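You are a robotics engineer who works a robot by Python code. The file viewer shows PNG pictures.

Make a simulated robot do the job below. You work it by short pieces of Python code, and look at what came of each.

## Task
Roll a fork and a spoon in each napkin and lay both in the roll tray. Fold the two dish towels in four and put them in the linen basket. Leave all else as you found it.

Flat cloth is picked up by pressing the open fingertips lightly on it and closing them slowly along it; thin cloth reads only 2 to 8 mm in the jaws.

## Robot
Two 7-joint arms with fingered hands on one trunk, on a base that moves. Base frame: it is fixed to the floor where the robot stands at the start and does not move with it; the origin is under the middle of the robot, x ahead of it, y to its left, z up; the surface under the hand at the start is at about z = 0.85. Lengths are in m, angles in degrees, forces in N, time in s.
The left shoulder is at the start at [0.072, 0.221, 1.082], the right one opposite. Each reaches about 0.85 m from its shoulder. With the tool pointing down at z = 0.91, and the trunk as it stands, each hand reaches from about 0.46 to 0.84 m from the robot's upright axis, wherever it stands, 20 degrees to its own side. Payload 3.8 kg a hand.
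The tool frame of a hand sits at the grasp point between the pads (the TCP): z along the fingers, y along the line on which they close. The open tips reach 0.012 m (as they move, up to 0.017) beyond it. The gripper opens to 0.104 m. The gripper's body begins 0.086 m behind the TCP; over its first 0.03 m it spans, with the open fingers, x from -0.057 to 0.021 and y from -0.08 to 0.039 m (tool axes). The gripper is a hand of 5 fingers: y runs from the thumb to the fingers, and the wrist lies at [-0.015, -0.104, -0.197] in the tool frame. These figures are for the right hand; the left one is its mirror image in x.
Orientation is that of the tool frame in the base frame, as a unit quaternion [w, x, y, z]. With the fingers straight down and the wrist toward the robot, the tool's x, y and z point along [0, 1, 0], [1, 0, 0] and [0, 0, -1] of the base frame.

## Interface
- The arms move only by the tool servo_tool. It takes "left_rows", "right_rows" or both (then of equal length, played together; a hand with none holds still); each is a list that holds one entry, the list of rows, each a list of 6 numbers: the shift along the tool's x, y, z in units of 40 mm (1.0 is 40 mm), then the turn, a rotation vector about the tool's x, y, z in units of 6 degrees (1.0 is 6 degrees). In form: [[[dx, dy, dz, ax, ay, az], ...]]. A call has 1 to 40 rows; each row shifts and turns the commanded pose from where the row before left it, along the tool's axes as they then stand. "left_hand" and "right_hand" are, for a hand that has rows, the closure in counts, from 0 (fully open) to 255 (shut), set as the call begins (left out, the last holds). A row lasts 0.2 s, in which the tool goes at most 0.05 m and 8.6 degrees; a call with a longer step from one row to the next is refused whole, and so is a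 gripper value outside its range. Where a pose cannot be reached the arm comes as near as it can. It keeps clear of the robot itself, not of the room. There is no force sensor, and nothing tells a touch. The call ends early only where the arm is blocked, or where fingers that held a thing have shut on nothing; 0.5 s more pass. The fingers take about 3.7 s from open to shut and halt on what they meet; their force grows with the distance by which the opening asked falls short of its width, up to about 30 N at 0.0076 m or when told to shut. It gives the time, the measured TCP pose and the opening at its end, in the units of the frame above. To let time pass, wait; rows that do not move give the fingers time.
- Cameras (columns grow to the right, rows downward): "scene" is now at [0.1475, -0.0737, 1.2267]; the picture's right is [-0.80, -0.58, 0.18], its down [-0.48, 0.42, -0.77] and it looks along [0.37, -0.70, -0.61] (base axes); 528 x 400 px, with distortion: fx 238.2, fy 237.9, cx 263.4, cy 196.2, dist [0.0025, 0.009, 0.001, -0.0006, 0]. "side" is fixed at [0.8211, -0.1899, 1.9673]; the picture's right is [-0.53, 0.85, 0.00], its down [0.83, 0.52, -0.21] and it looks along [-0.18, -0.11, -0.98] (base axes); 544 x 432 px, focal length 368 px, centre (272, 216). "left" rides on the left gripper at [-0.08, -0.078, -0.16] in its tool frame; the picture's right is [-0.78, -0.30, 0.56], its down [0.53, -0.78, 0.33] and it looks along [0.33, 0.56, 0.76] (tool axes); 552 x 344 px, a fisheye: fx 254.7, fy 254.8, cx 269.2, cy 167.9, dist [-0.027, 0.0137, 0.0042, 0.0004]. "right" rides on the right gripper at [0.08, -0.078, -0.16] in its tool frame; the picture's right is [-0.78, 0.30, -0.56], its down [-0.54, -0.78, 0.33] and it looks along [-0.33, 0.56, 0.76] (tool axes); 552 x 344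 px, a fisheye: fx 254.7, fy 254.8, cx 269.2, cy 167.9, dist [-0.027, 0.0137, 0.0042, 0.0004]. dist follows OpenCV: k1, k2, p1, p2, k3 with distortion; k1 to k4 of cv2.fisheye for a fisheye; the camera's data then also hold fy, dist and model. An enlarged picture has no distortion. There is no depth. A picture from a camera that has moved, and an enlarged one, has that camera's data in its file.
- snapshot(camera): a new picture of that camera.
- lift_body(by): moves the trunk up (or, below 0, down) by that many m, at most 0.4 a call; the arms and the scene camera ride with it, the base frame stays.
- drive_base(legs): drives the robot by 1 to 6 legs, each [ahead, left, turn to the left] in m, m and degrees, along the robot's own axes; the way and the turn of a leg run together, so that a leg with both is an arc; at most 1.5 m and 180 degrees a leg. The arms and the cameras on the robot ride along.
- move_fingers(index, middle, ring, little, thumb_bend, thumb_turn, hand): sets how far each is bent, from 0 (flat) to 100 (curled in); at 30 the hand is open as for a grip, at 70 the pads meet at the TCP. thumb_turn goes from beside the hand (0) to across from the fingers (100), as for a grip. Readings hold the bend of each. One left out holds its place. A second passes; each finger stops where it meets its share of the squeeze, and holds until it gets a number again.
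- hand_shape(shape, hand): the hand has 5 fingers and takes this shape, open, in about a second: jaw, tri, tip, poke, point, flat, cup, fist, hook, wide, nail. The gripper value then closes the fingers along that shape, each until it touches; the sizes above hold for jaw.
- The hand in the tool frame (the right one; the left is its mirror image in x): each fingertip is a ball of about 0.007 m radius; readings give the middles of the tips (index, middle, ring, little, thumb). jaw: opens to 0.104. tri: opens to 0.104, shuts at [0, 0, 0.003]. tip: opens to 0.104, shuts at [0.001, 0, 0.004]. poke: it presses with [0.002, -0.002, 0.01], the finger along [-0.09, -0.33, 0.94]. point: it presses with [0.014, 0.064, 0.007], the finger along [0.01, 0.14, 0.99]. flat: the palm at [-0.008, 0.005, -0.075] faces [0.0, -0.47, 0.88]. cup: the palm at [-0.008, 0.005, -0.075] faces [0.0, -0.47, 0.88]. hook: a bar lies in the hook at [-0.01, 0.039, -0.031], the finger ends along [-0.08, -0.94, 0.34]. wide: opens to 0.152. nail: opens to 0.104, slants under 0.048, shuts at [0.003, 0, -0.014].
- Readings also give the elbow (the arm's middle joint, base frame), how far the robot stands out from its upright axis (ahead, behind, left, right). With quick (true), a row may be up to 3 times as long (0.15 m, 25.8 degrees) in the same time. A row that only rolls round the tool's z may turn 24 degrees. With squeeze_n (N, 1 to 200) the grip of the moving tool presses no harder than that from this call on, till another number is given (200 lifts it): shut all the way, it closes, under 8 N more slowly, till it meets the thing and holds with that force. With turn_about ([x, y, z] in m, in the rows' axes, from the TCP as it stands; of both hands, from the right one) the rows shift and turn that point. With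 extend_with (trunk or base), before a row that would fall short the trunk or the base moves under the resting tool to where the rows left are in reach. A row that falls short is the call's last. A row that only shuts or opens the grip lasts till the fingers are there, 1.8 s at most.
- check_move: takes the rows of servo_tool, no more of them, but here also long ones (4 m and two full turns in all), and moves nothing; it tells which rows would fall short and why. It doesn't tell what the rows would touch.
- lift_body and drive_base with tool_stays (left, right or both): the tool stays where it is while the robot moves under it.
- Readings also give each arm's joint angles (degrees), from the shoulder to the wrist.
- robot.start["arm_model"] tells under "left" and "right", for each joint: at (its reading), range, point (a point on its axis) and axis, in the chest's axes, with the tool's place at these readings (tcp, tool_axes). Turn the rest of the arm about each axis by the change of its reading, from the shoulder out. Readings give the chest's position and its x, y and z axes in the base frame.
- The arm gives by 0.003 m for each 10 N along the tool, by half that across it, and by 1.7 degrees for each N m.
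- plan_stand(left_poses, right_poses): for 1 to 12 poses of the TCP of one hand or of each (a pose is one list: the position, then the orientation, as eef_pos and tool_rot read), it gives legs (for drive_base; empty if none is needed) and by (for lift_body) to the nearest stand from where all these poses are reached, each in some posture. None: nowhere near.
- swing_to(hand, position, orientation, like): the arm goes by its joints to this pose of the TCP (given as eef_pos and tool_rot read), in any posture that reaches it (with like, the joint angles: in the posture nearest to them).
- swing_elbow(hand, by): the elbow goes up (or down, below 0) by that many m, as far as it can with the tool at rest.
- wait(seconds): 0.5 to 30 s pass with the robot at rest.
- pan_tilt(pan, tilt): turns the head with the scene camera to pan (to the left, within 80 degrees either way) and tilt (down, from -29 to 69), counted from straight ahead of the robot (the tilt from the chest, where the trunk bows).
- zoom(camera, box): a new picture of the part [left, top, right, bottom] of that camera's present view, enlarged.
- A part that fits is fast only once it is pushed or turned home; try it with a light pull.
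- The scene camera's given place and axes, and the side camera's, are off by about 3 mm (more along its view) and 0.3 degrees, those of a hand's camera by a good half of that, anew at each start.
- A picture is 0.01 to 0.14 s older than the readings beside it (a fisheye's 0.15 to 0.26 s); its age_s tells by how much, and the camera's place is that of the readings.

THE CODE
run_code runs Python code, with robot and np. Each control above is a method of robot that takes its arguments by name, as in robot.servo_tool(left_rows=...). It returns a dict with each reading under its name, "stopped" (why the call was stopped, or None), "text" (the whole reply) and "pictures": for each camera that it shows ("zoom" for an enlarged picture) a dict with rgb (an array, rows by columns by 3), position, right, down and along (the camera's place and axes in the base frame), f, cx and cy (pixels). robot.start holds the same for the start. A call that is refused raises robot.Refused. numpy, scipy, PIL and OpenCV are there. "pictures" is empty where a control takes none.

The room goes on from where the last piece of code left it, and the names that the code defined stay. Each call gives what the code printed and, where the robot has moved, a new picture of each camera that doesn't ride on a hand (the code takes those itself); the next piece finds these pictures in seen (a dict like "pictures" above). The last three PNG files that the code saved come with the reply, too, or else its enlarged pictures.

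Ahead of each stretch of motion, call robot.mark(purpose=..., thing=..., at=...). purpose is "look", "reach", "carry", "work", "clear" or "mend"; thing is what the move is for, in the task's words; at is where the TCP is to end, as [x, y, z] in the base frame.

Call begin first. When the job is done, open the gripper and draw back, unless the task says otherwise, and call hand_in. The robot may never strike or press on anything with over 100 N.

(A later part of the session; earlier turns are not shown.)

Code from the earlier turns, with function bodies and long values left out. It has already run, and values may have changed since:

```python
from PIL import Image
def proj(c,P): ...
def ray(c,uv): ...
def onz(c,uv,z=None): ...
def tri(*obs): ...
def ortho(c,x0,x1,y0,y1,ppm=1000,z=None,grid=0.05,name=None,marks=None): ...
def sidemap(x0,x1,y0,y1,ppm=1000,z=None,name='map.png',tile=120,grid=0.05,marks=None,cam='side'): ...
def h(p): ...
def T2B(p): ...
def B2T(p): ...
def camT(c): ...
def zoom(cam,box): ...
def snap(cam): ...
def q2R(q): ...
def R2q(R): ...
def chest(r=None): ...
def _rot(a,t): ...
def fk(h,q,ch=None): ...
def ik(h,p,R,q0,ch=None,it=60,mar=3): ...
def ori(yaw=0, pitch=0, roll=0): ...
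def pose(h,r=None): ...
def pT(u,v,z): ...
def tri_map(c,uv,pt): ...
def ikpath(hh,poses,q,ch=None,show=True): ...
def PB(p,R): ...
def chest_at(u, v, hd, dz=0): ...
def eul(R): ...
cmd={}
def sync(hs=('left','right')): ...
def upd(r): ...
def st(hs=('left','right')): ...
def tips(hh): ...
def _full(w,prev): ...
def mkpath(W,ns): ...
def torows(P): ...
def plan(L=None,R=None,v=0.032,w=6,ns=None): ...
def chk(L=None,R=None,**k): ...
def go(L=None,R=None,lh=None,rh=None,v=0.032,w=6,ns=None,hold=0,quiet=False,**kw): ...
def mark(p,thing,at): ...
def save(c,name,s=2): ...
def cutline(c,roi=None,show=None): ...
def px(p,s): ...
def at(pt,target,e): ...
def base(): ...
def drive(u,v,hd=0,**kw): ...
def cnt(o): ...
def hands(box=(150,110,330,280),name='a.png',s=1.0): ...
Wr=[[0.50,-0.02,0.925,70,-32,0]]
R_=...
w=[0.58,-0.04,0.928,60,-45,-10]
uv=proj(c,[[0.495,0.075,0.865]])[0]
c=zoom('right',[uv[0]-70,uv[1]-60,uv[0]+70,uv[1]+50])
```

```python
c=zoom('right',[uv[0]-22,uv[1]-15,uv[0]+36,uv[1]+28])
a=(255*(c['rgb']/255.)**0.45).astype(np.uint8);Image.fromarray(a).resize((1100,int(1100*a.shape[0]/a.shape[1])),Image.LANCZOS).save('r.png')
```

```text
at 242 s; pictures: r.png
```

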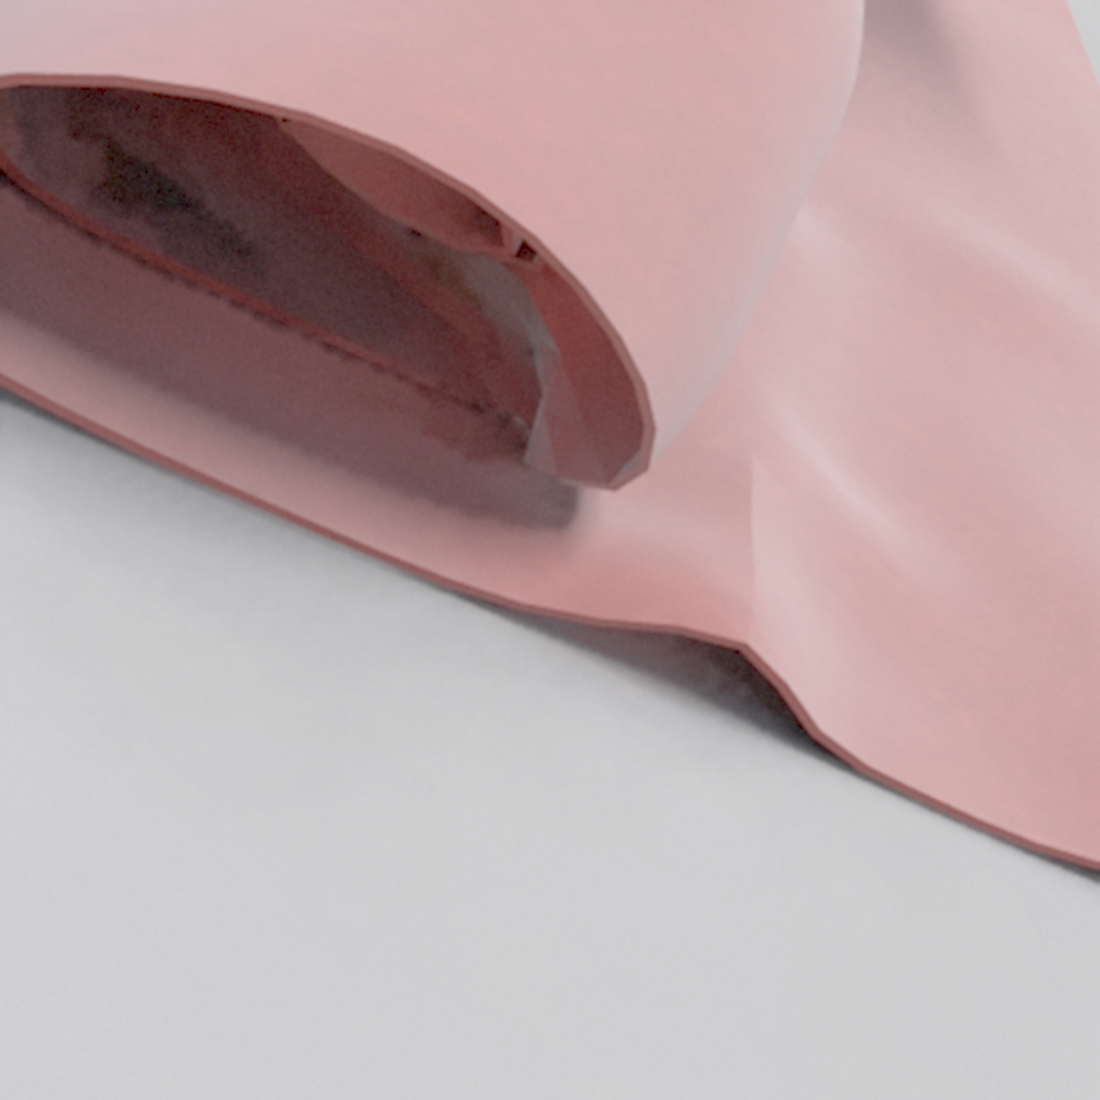

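```python
W=[[0.497,0.213,0.882,0,-12,0],[0.48,0.213,0.882,0,-48,0]]
chk(L=W,w=7)
W2=[[0.497,0.213,0.882,0,-12,0],[0.49,0.213,0.882,0,-55,0]]
chk(L=W2,w=7)
```

```text
rows 11
every row is in reach
left fingertips at the last pose, as now bent (base frame): [[0.52, 0.084, 0.883], [0.525, 0.098, 0.882], [0.472, 0.131, 0.924], [0.471, 0.143, 0.926], [0.514, 0.095, 0.873]]
rows 12
every row is in reach
left fingertips at the last pose, as now bent (base frame): [[0.53, 0.082, 0.883], [0.535, 0.096, 0.883], [0.477, 0.13, 0.917], [0.476, 0.142, 0.919], [0.525, 0.092, 0.873]]
at 242 s; pictures: scene, side
```

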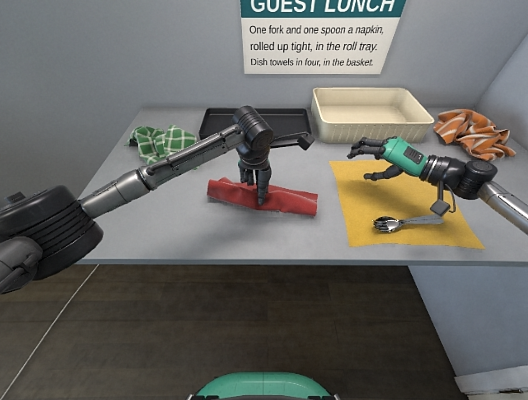

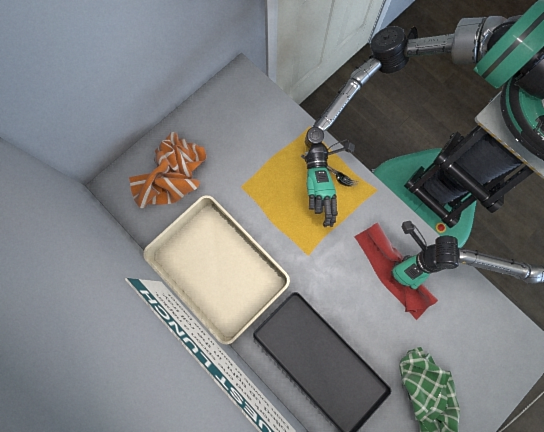

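```python
mark('work','red napkin',W[-1])
r=go(L=W,w=7,squeeze_n=15)
c=zoom('right',[uv[0]-80,uv[1]-60,uv[0]+60,uv[1]+50]); save(c,'r.png',1.8)
sidemap(0.42,0.70,0.02,0.42,2500,0.86,'map.png',tile=90,grid=0.02)
```

```text
left t=244.6 [0.4802 0.2104 0.8825] [  0.4 -48.   -0.3] d [ 0.2 -2.6  0.5] open 0.0 tri q [ 54  29 -95 110 -39 -86 100] elb [0.22 0.54 1.01]
at 245 s; pictures: scene, side, r.png, map.png
```

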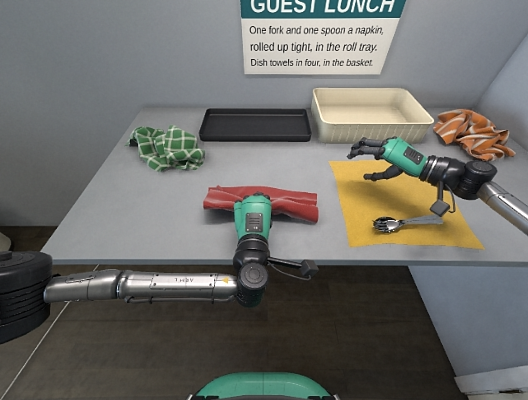

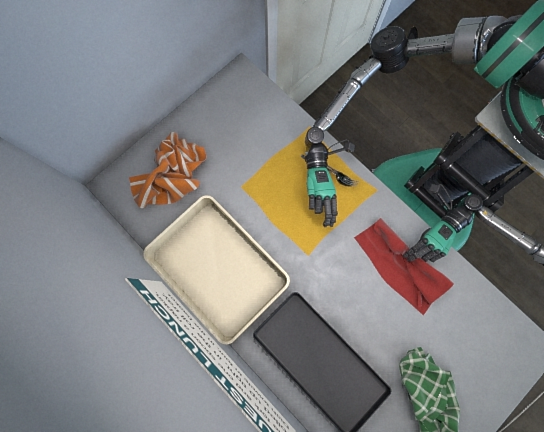

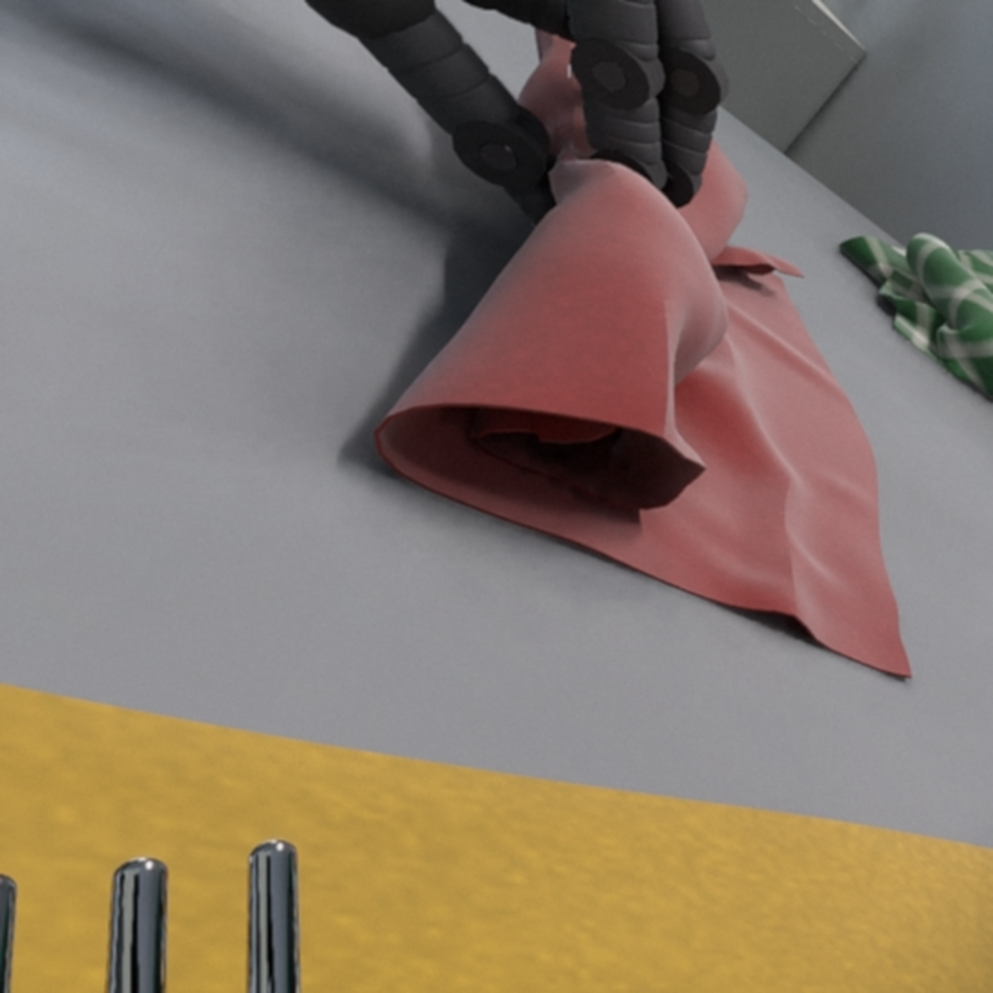

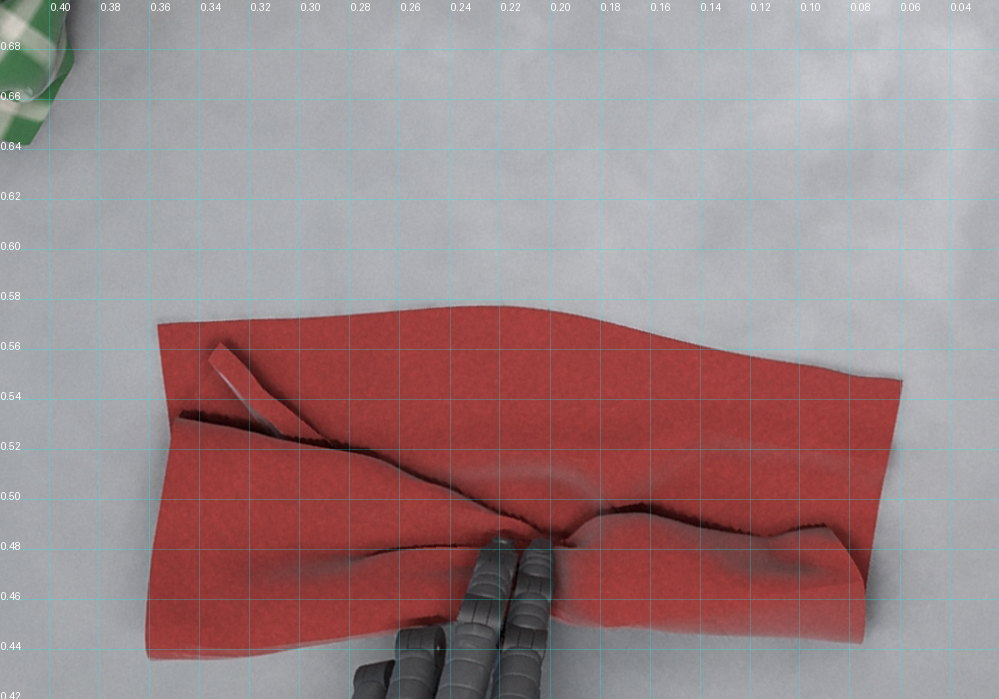

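```python
mark('clear','red napkin',[0.52,0.33,0.95])
r=go(L=[[0.478,0.213,0.883,0,-48,0],[0.452,0.213,0.905,0,-45,0],[0.46,0.26,0.945,0,-25,0],[0.50,0.35,0.95,0,0,0]],lh=cnt(0.032),ns=[4,3,4,5],squeeze_n=15)
c=zoom('right',[uv[0]-80,uv[1]-60,uv[0]+60,uv[1]+50]); save(c,'r.png',1.8)
sidemap(0.38,0.66,0.02,0.42,2500,0.86,'map.png',tile=90,grid=0.02)
c=snap('left'); save(c,'l.png',2)
```

```text
left t=248.9 [0.5005 0.3481 0.9505] [ 0.1 -0.  -0.2] d [ 0.5 -1.9  0.5] open 0.0319 tri q [ 67  50 -66 115  42 -80  61] elb [0.21 0.63 1.1 ]
at 249 s; pictures: scene, side, r.png, map.png, l.png
```

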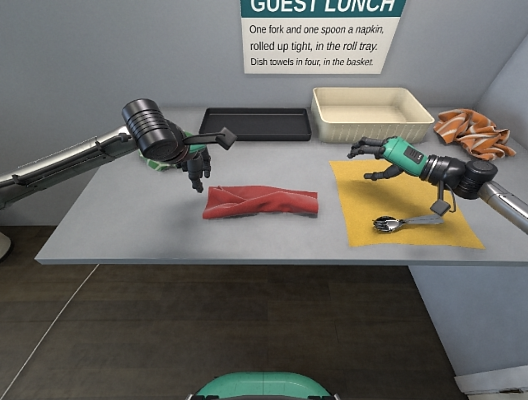

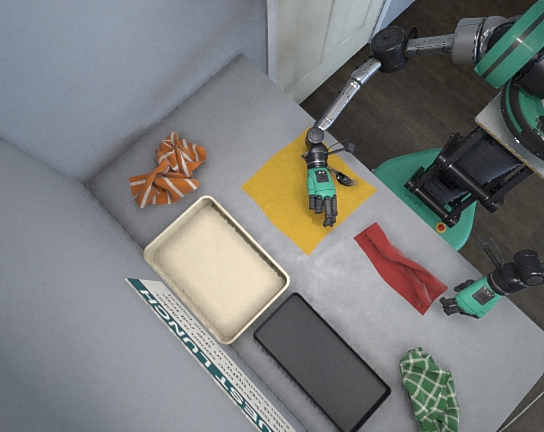

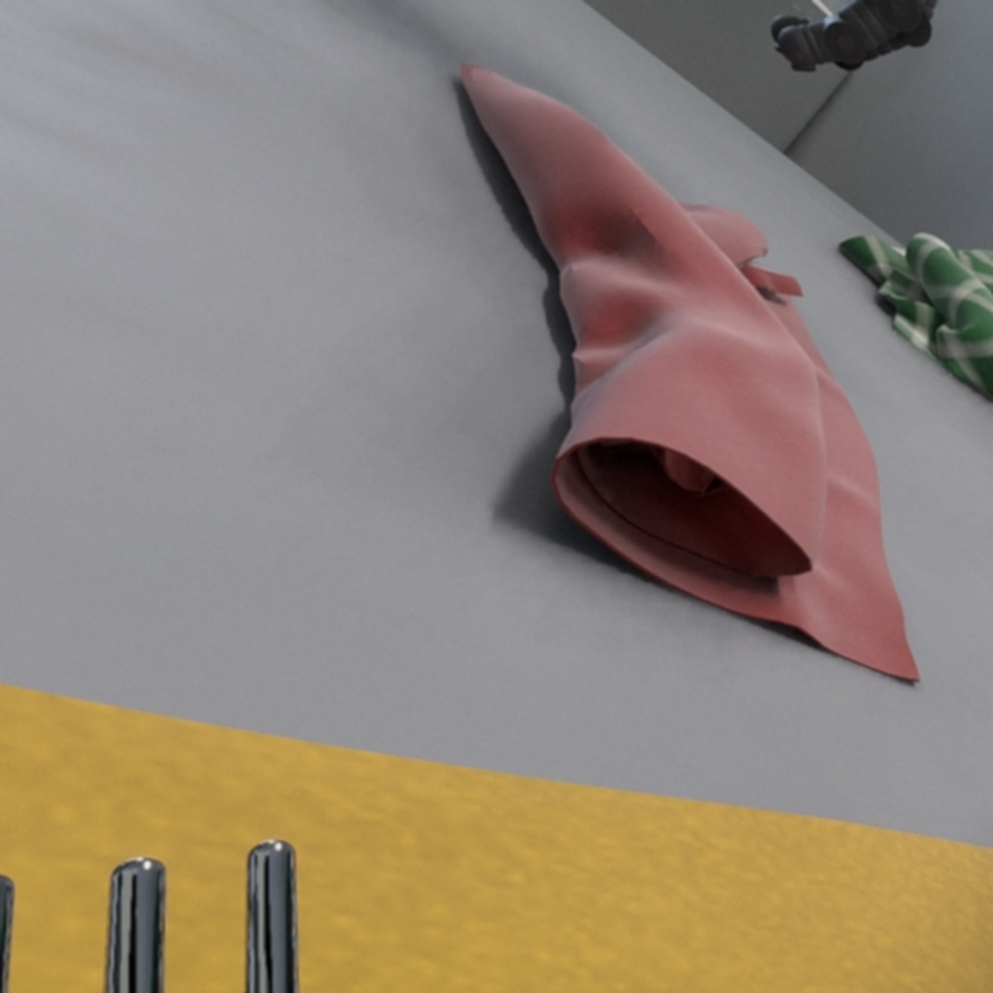

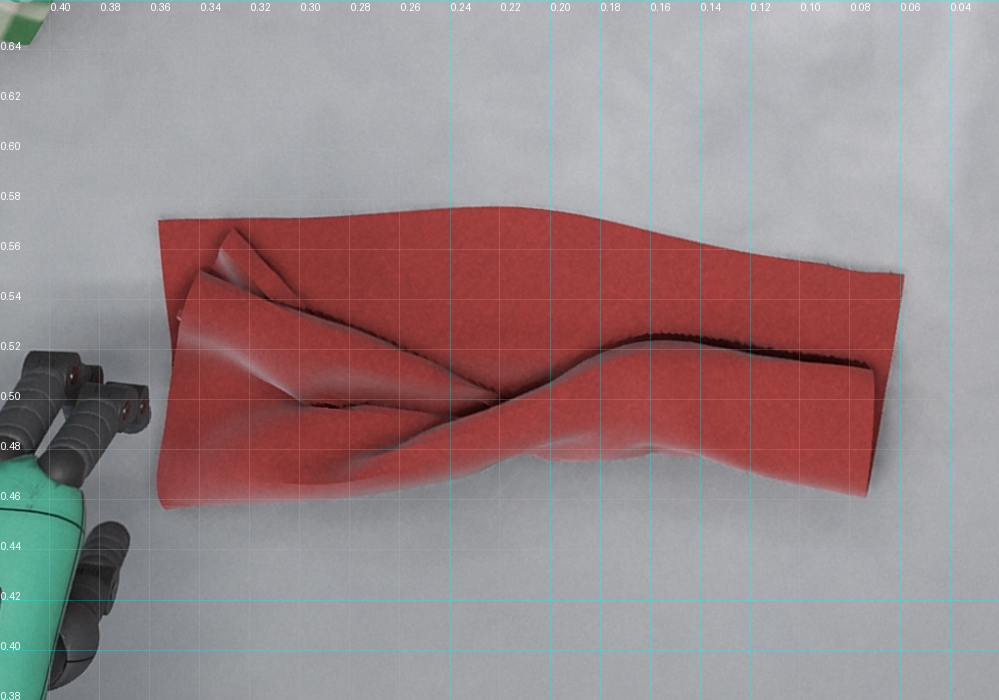

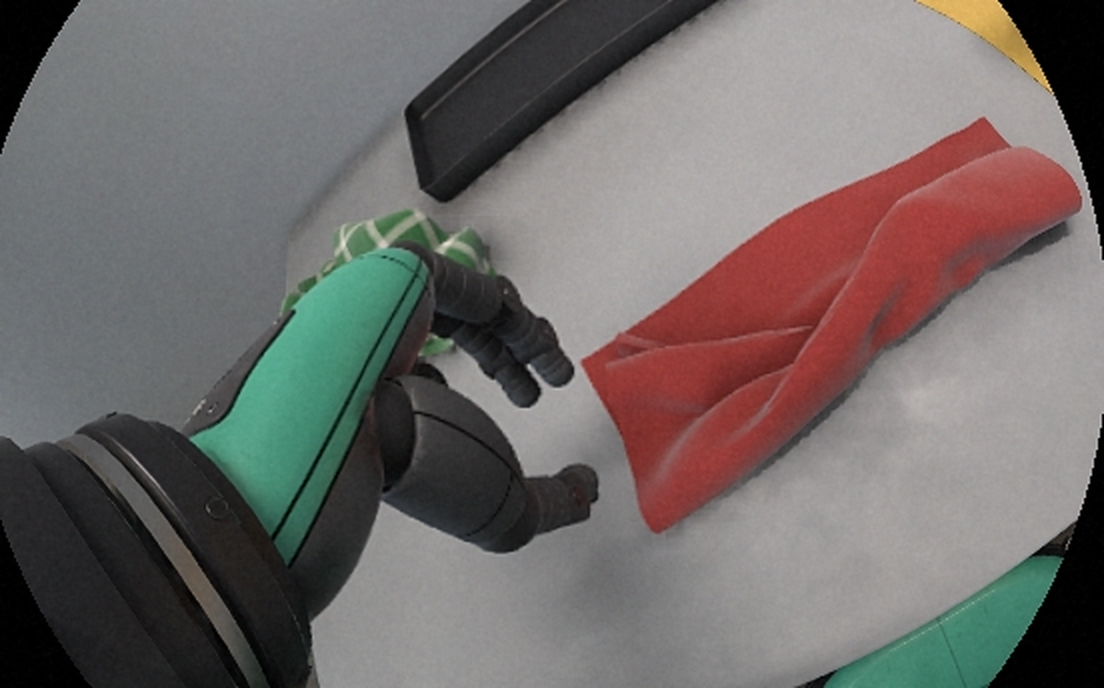

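```python
PL=[0.556,0.288,0.885,-65,-0.5,0];PR=[0.539,0.102,0.882,68,-0.5,0]
WL=[[0.54,0.31,0.925,-45,0,0],PL];WR=[[0.555,0.06,0.925,66,-10,0],PR]
chk(L=WL,R=WR,w=7)
chk(L=WL+[[0.556,0.275,0.866],[0.575,0.275,0.89],[0.505,0.275,0.927],[0.415,0.275,0.87]],R=WR+[[0.539,0.115,0.863],[0.565,0.115,0.885],[0.505,0.115,0.925],[0.42,0.115,0.87]],w=8)
```

```text
rows 10
every row is in reach
left fingertips at the last pose, as now bent (base frame): [[0.605, 0.125, 0.882], [0.621, 0.129, 0.882], [0.631, 0.162, 0.941], [0.641, 0.165, 0.948], [0.603, 0.173, 0.883]]
right fingertips at the last pose, as now bent (base frame): [[0.562, 0.009, 0.878], [0.577, -0.002, 0.878], [0.564, -0.047, 0.937], [0.573, -0.055, 0.944], [0.526, -0.058, 0.879]]
rows 19
every row is in reach
left fingertips at the last pose, as now bent (base frame): [[0.464, 0.146, 0.867], [0.481, 0.149, 0.867], [0.49, 0.182, 0.926], [0.501, 0.185, 0.933], [0.463, 0.193, 0.868]]
right fingertips at the last pose, as now bent (base frame): [[0.449, 0.049, 0.866], [0.464, 0.039, 0.866], [0.451, -0.007, 0.925], [0.46, -0.015, 0.932], [0.413, -0.017, 0.867]]
at 249 s; pictures: scene, side
```

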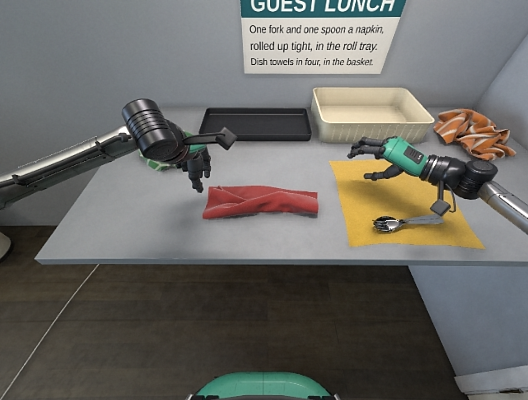

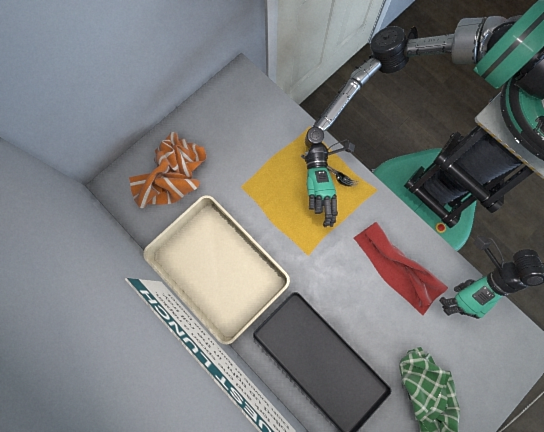

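```python
mark('reach','red napkin',PR)
r=go(L=WL,R=WR,w=7,lh=cnt(0.030),rh=cnt(0.030),squeeze_n=30)
sidemap(0.38,0.66,0.02,0.42,2500,0.875,'map.png',tile=90,grid=0.02)
hands([130,90,370,290],'hands.png')
print(tips('left').round(4));print(tips('right').round(4))
```

```text
left t=251.4 [0.5563 0.286  0.8861] [-65.   -0.5   0.1] d [ 0.3 -2.   1.1] open 0.0304 tri q [ 68  35 -66  78  85 -59 -32] elb [0.25 0.57 1.09]
right t=251.4 [0.5385 0.1013 0.8825] [67.8 -0.5 -0.1] d [-0.5 -0.7  0.5] open 0.029 tri q [ 71  42 -74  83  93 -55 -36] elb [ 0.24 -0.19  1.1 ]
[[0.5577 0.263  0.8818]
 [0.5732 0.2703 0.8824]
 [0.5755 0.3034 0.9414]
 [0.5861 0.3084 0.9486]
 [0.5471 0.307  0.8831]]
[[0.5389 0.1257 0.8784]
 [0.5549 0.1184 0.8793]
 [0.5591 0.0849 0.9374]
 [0.5689 0.0798 0.9449]
 [0.5299 0.0801 0.8791]]
at 251 s; pictures: scene, side, map.png, hands.png
```

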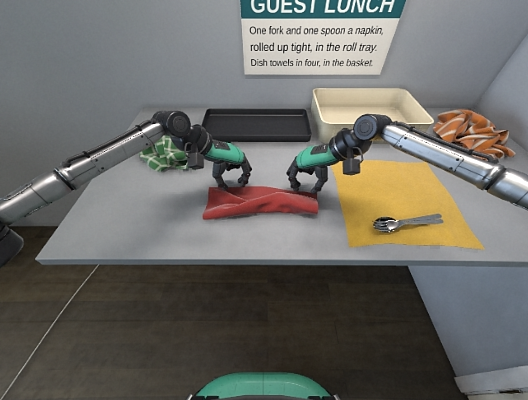

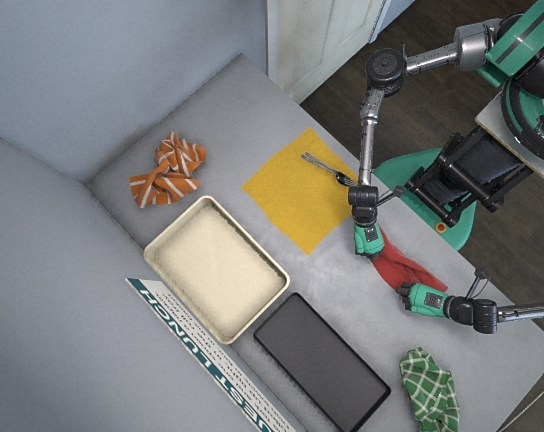

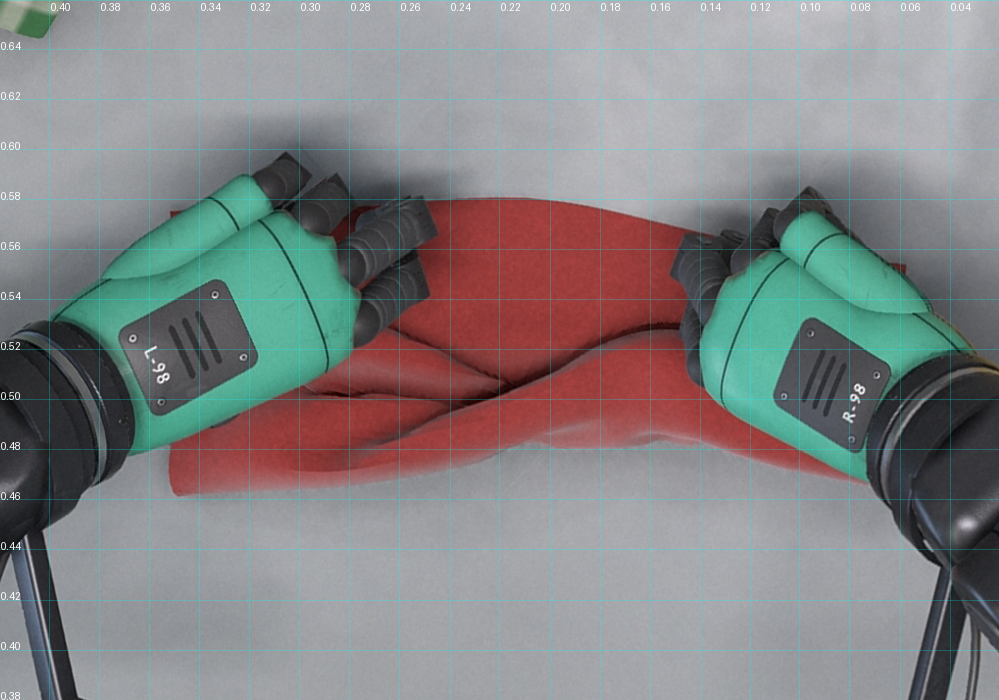

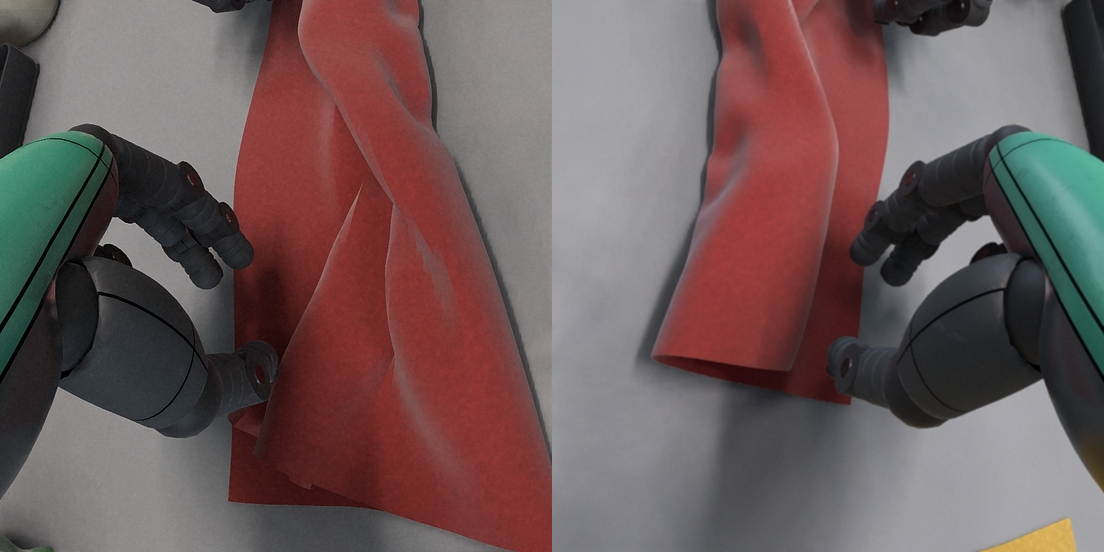

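```python
def landing(ul,ur,name='hands.png',half=0.06,ppm=4000,zl=0.8555,zr=0.853,dl=(0,0),dr=(0,0)):
    ims=[]
    for hh,z,d in (('left',zl,dl),('right',zr,dr)):
        if (ul if hh=='left' else ur) is None: continue
        p,_=pose(hh);t=tips(hh)[[0,1,4]]+np.array([d[0],d[1],0]);cu,cv=p[0]+d[0],p[1]+d[1]
        c=snap(hh);uv=proj(c,[[cu+a,cv+b,z] for a in(-half,half) for b in(-half,half)])
        l,tp=np.maximum(uv.min(0)-3,0);r_,b=np.minimum(uv.max(0)+3,[552,344])
        cz=zoom(hh,[l,tp,r_,b])
        ortho([c,cz],cu-half,cu+half,cv-half,cv+half,ppm,z,0.02,'tmp_%s.jpg'%hh,marks=t)
        ims.append(np.array(Image.open('tmp_%s.jpg'%hh)))
    h=min(i.shape[0] for i in ims)
    Image.fromarray(np.hstack([i[:h] for i in ims])).save(name)
landing(1,1)
```

```text
at 251 s; pictures: hands.png
```

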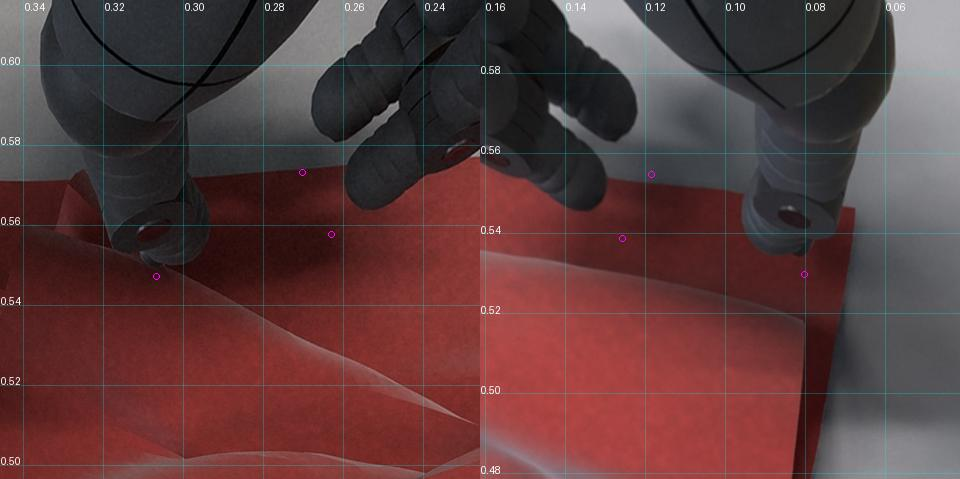

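```python
mark('reach','red napkin',[0.538,0.102,0.8625])
r=go(L=[[0.557,0.281,0.872,-72,-0.5,0],[0.557,0.281,0.8655]],R=[[0.538,0.102,0.87,72,-0.5,0],[0.538,0.102,0.8625]],ns=[2,3])
def yd(yaw,d): return np.array([np.cos(np.radians(yaw)),np.sin(np.radians(yaw))])*d
a=cmd['left'][:2]+yd(-72,0.010);b=cmd['right'][:2]+yd(72,0.010)
r=go(L=[[*a],[]],R=[[*b],[]],lh=255,rh=255,squeeze_n=7,ns=[6,2])
hands([150,110,330,280],'hands.png')
```

```text
left t=252.7 [0.5577 0.2789 0.8675] [-71.9  -0.5   0.2] d [ 0.7 -2.1  2. ] open 0.0304 tri q [ 67  31 -66  72  89 -60 -43] elb [0.26 0.55 1.08]
right t=252.7 [0.5382 0.1015 0.8646] [72.1 -0.6 -0.2] d [ 0.2 -0.5  2.1] open 0.0292 tri q [ 70  40 -74  79  96 -56 -43] elb [ 0.24 -0.18  1.1 ]
left t=254.8 [0.56   0.2694 0.8685] [-72.   -0.5   0.2] d [-0.1 -2.1  3. ] open 0.0 tri q [ 67  29 -66  71  88 -60 -42] elb [0.26 0.55 1.08]
right t=254.8 [0.5405 0.1117 0.8655] [72.  -0.6 -0.1] d [-0.6  0.2  3. ] open 0.0 tri q [ 70  38 -74  78  95 -56 -42] elb [ 0.25 -0.17  1.09]
at 255 s; pictures: scene, side, hands.png
```

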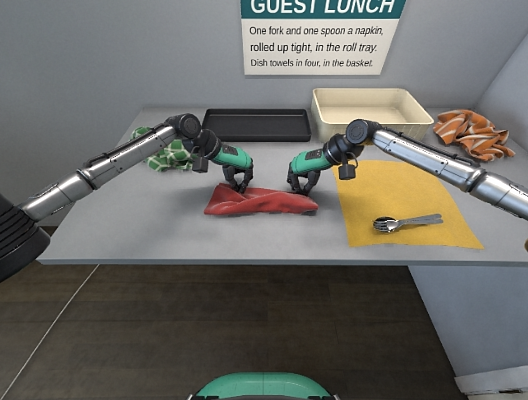

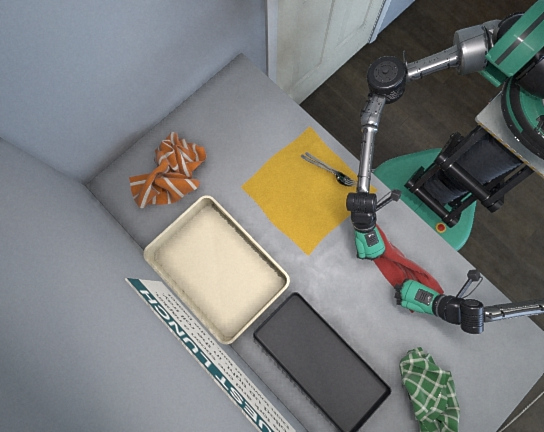

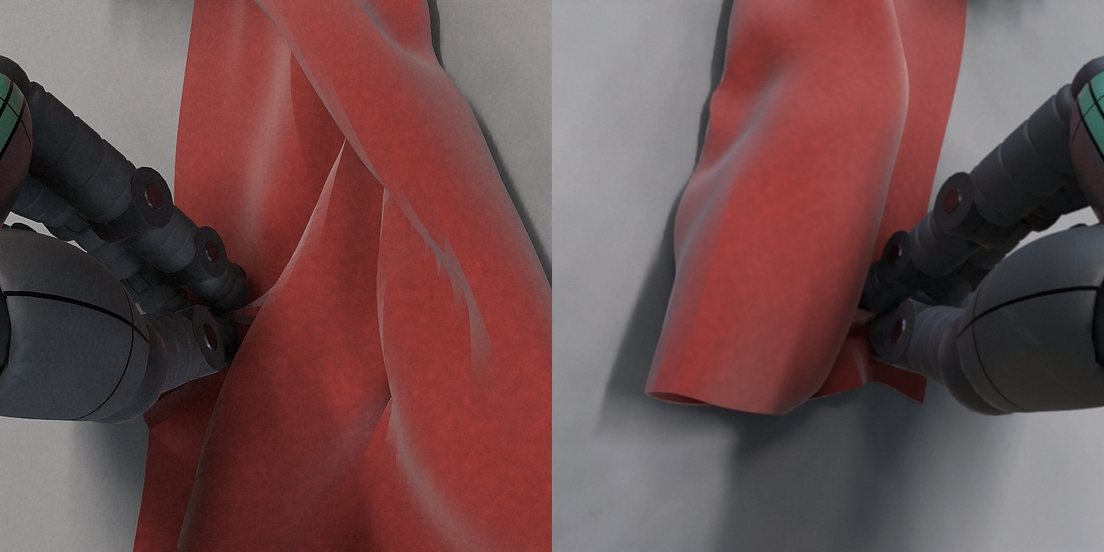

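```python
mark('work','red napkin',[0.51,0.112,0.922])
r=go(L=[[0.572,0.272,0.878],[0.575,0.272,0.895],[0.55,0.272,0.918],[0.512,0.272,0.928]],R=[[0.553,0.112,0.875],[0.558,0.112,0.892],[0.54,0.112,0.914],[0.51,0.112,0.922]],lh=255,rh=255,squeeze_n=15,ns=[2,2,2,3])
hands([110,70,400,300],'hands.png')
c=zoom('scene',[185,150,335,245]); save(c,'scene.png',1.5)
```

```text
left t=257.1 [0.5124 0.2703 0.9284] [-71.9  -0.5   0.2] d [ 0.4 -1.7  0.4] open 0.0 tri q [ 70  39 -66  90  87 -63 -30] elb [0.24 0.59 1.1 ]
right t=257.1 [0.5098 0.1114 0.9223] [72.1 -0.5 -0.2] d [-0.2 -0.6  0.3] open 0.0 tri q [ 74  45 -73  92  94 -59 -33] elb [ 0.24 -0.2   1.12]
at 258 s; pictures: scene, side, hands.png, scene.png
```

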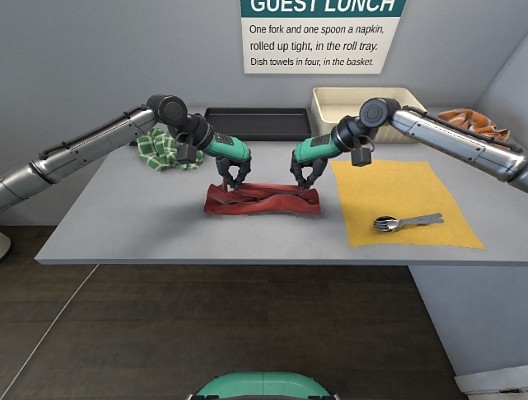

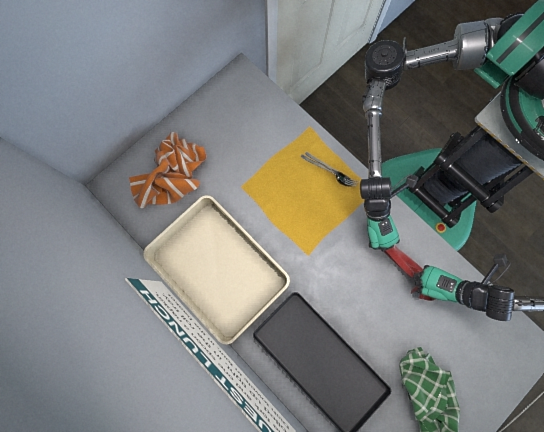

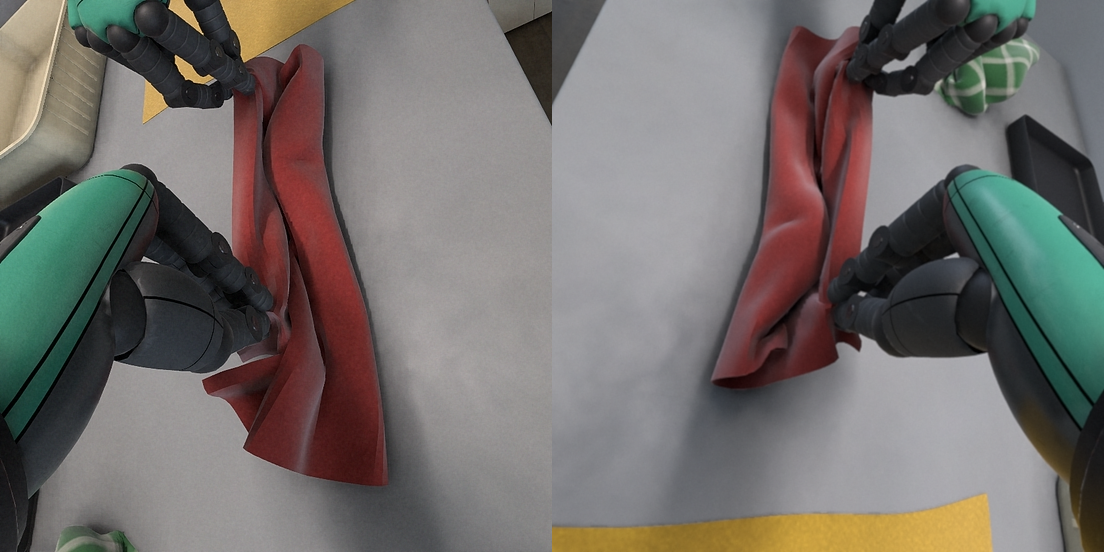

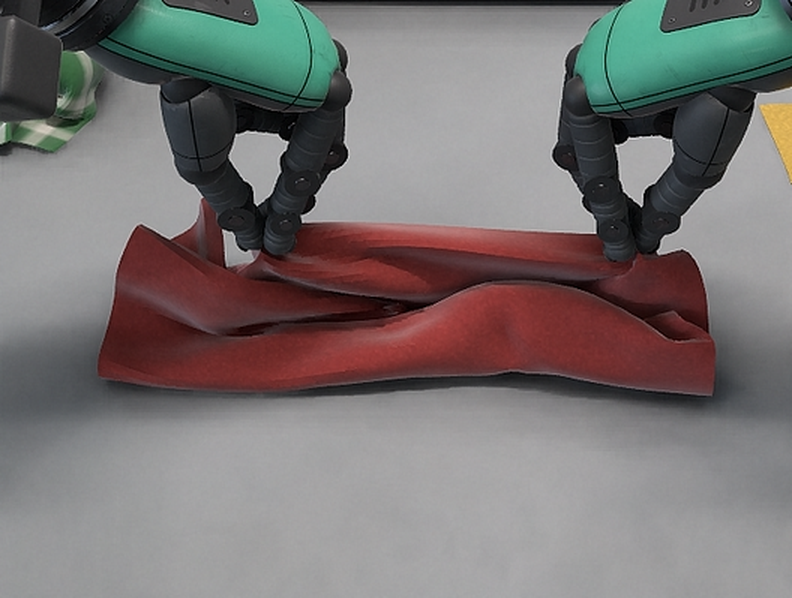

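```python
mark('work','red napkin',[0.42,0.112,0.875])
r=go(L=[[0.47,0.275,0.928],[0.435,0.278,0.905],[0.415,0.28,0.88]],R=[[0.47,0.112,0.925],[0.44,0.112,0.905],[0.42,0.112,0.88]],lh=255,rh=255,squeeze_n=15,ns=[3,3,3])
hands([110,70,400,300],'hands.png')
c=zoom('scene',[175,170,345,275]); save(c,'scene.png',1.5)
sidemap(0.36,0.62,0.02,0.42,2500,0.865,'map.png',tile=90,grid=0.02)
```

```text
left t=259.8 [0.4153 0.2777 0.8804] [-72.   -0.5   0.2] d [ 0.3 -2.3  0.4] open 0.0 tri q [ 60  52 -69 112  79 -55 -20] elb [0.19 0.64 1.08]
right t=259.8 [0.4199 0.1115 0.8797] [72.  -0.5 -0.1] d [-0.1 -0.5 -0.3] open 0.0 tri q [ 67  56 -77 112  86 -50 -23] elb [ 0.19 -0.24  1.11]
at 260 s; pictures: scene, side, hands.png, scene.png, map.png
```

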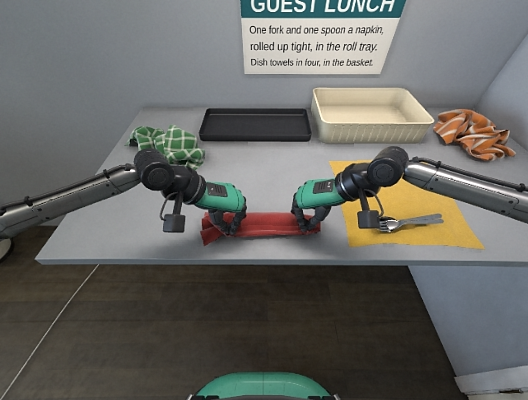

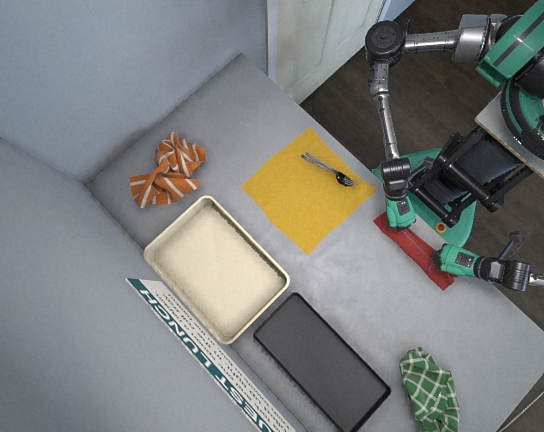

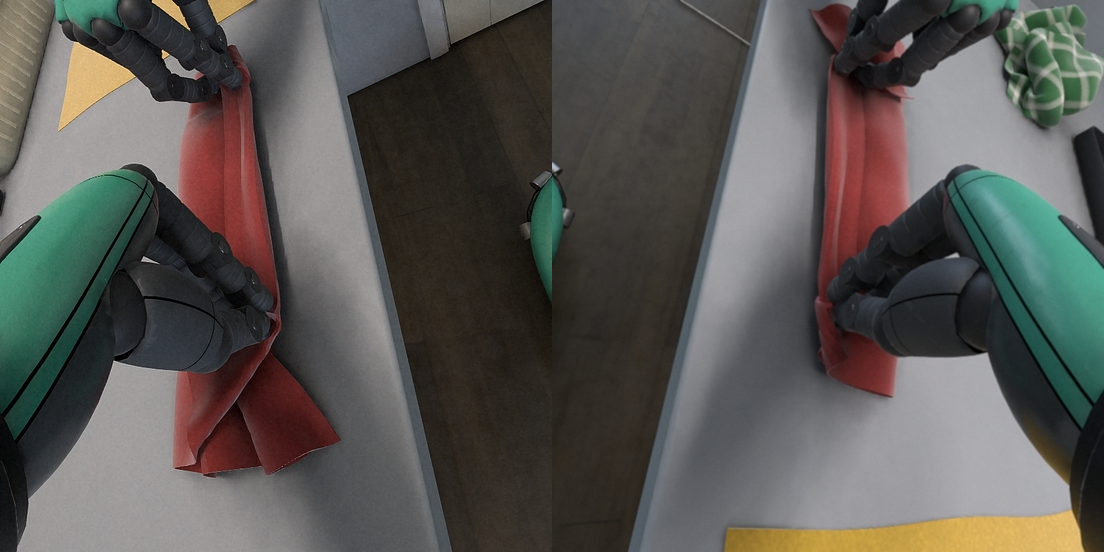

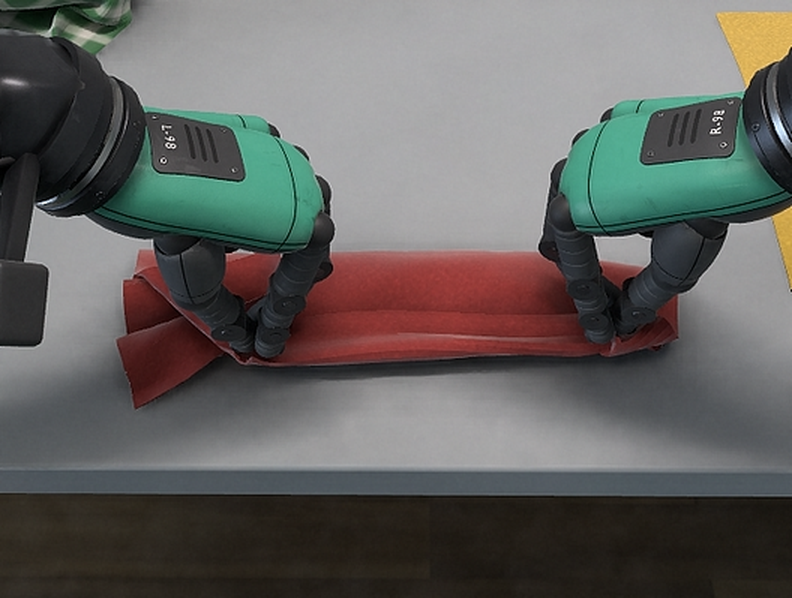

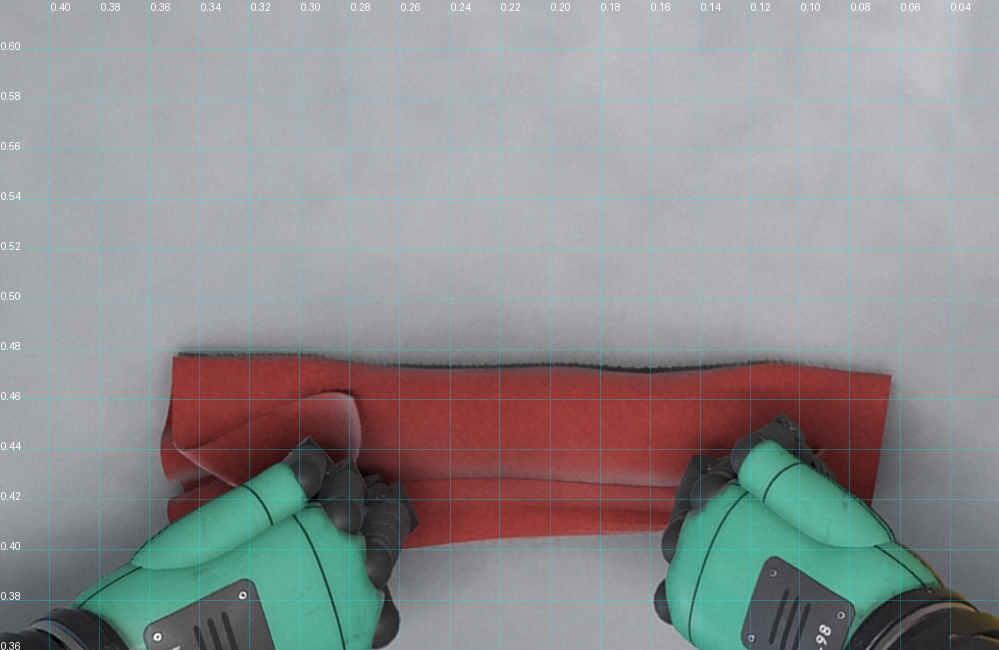

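```python
mark('work','red napkin',[0.408,0.112,0.872])
r=go(L=[[0.403,0.283,0.873]],R=[[0.408,0.112,0.872]],ns=[2],squeeze_n=15,quiet=True)
mark('clear','red napkin',[0.42,0.085,0.935])
r=go(L=[[0.40,0.285,0.874],[0.395,0.295,0.90],[0.42,0.335,0.94,-35,0,0]],R=[[0.405,0.11,0.873],[0.40,0.10,0.90],[0.42,0.075,0.94,35,0,0]],lh=cnt(0.06),rh=cnt(0.06),ns=[3,3,6],squeeze_n=15)
hands([110,70,400,300],'hands.png')
c=zoom('scene',[175,170,345,275]); save(c,'scene.png',1.5)
sidemap(0.36,0.56,0.02,0.42,2500,0.865,'map.png',tile=90,grid=0.02)
```

```text
left t=265.0 [0.4207 0.333  0.9416] [-34.9  -0.   -0.3] d [ 0.7 -2.   1.6] open 0.059 tri q [ 62  63 -65 127  59 -62  29] elb [0.16 0.68 1.12]
right t=265.0 [0.4205 0.0743 0.9407] [34.9 -0.2 -0.1] d [ 0.5 -0.7  0.7] open 0.0596 tri q [ 71  66 -74 128  60 -58  31] elb [ 0.16 -0.27  1.14]
at 265 s; pictures: scene, side, hands.png, scene.png, map.png
```

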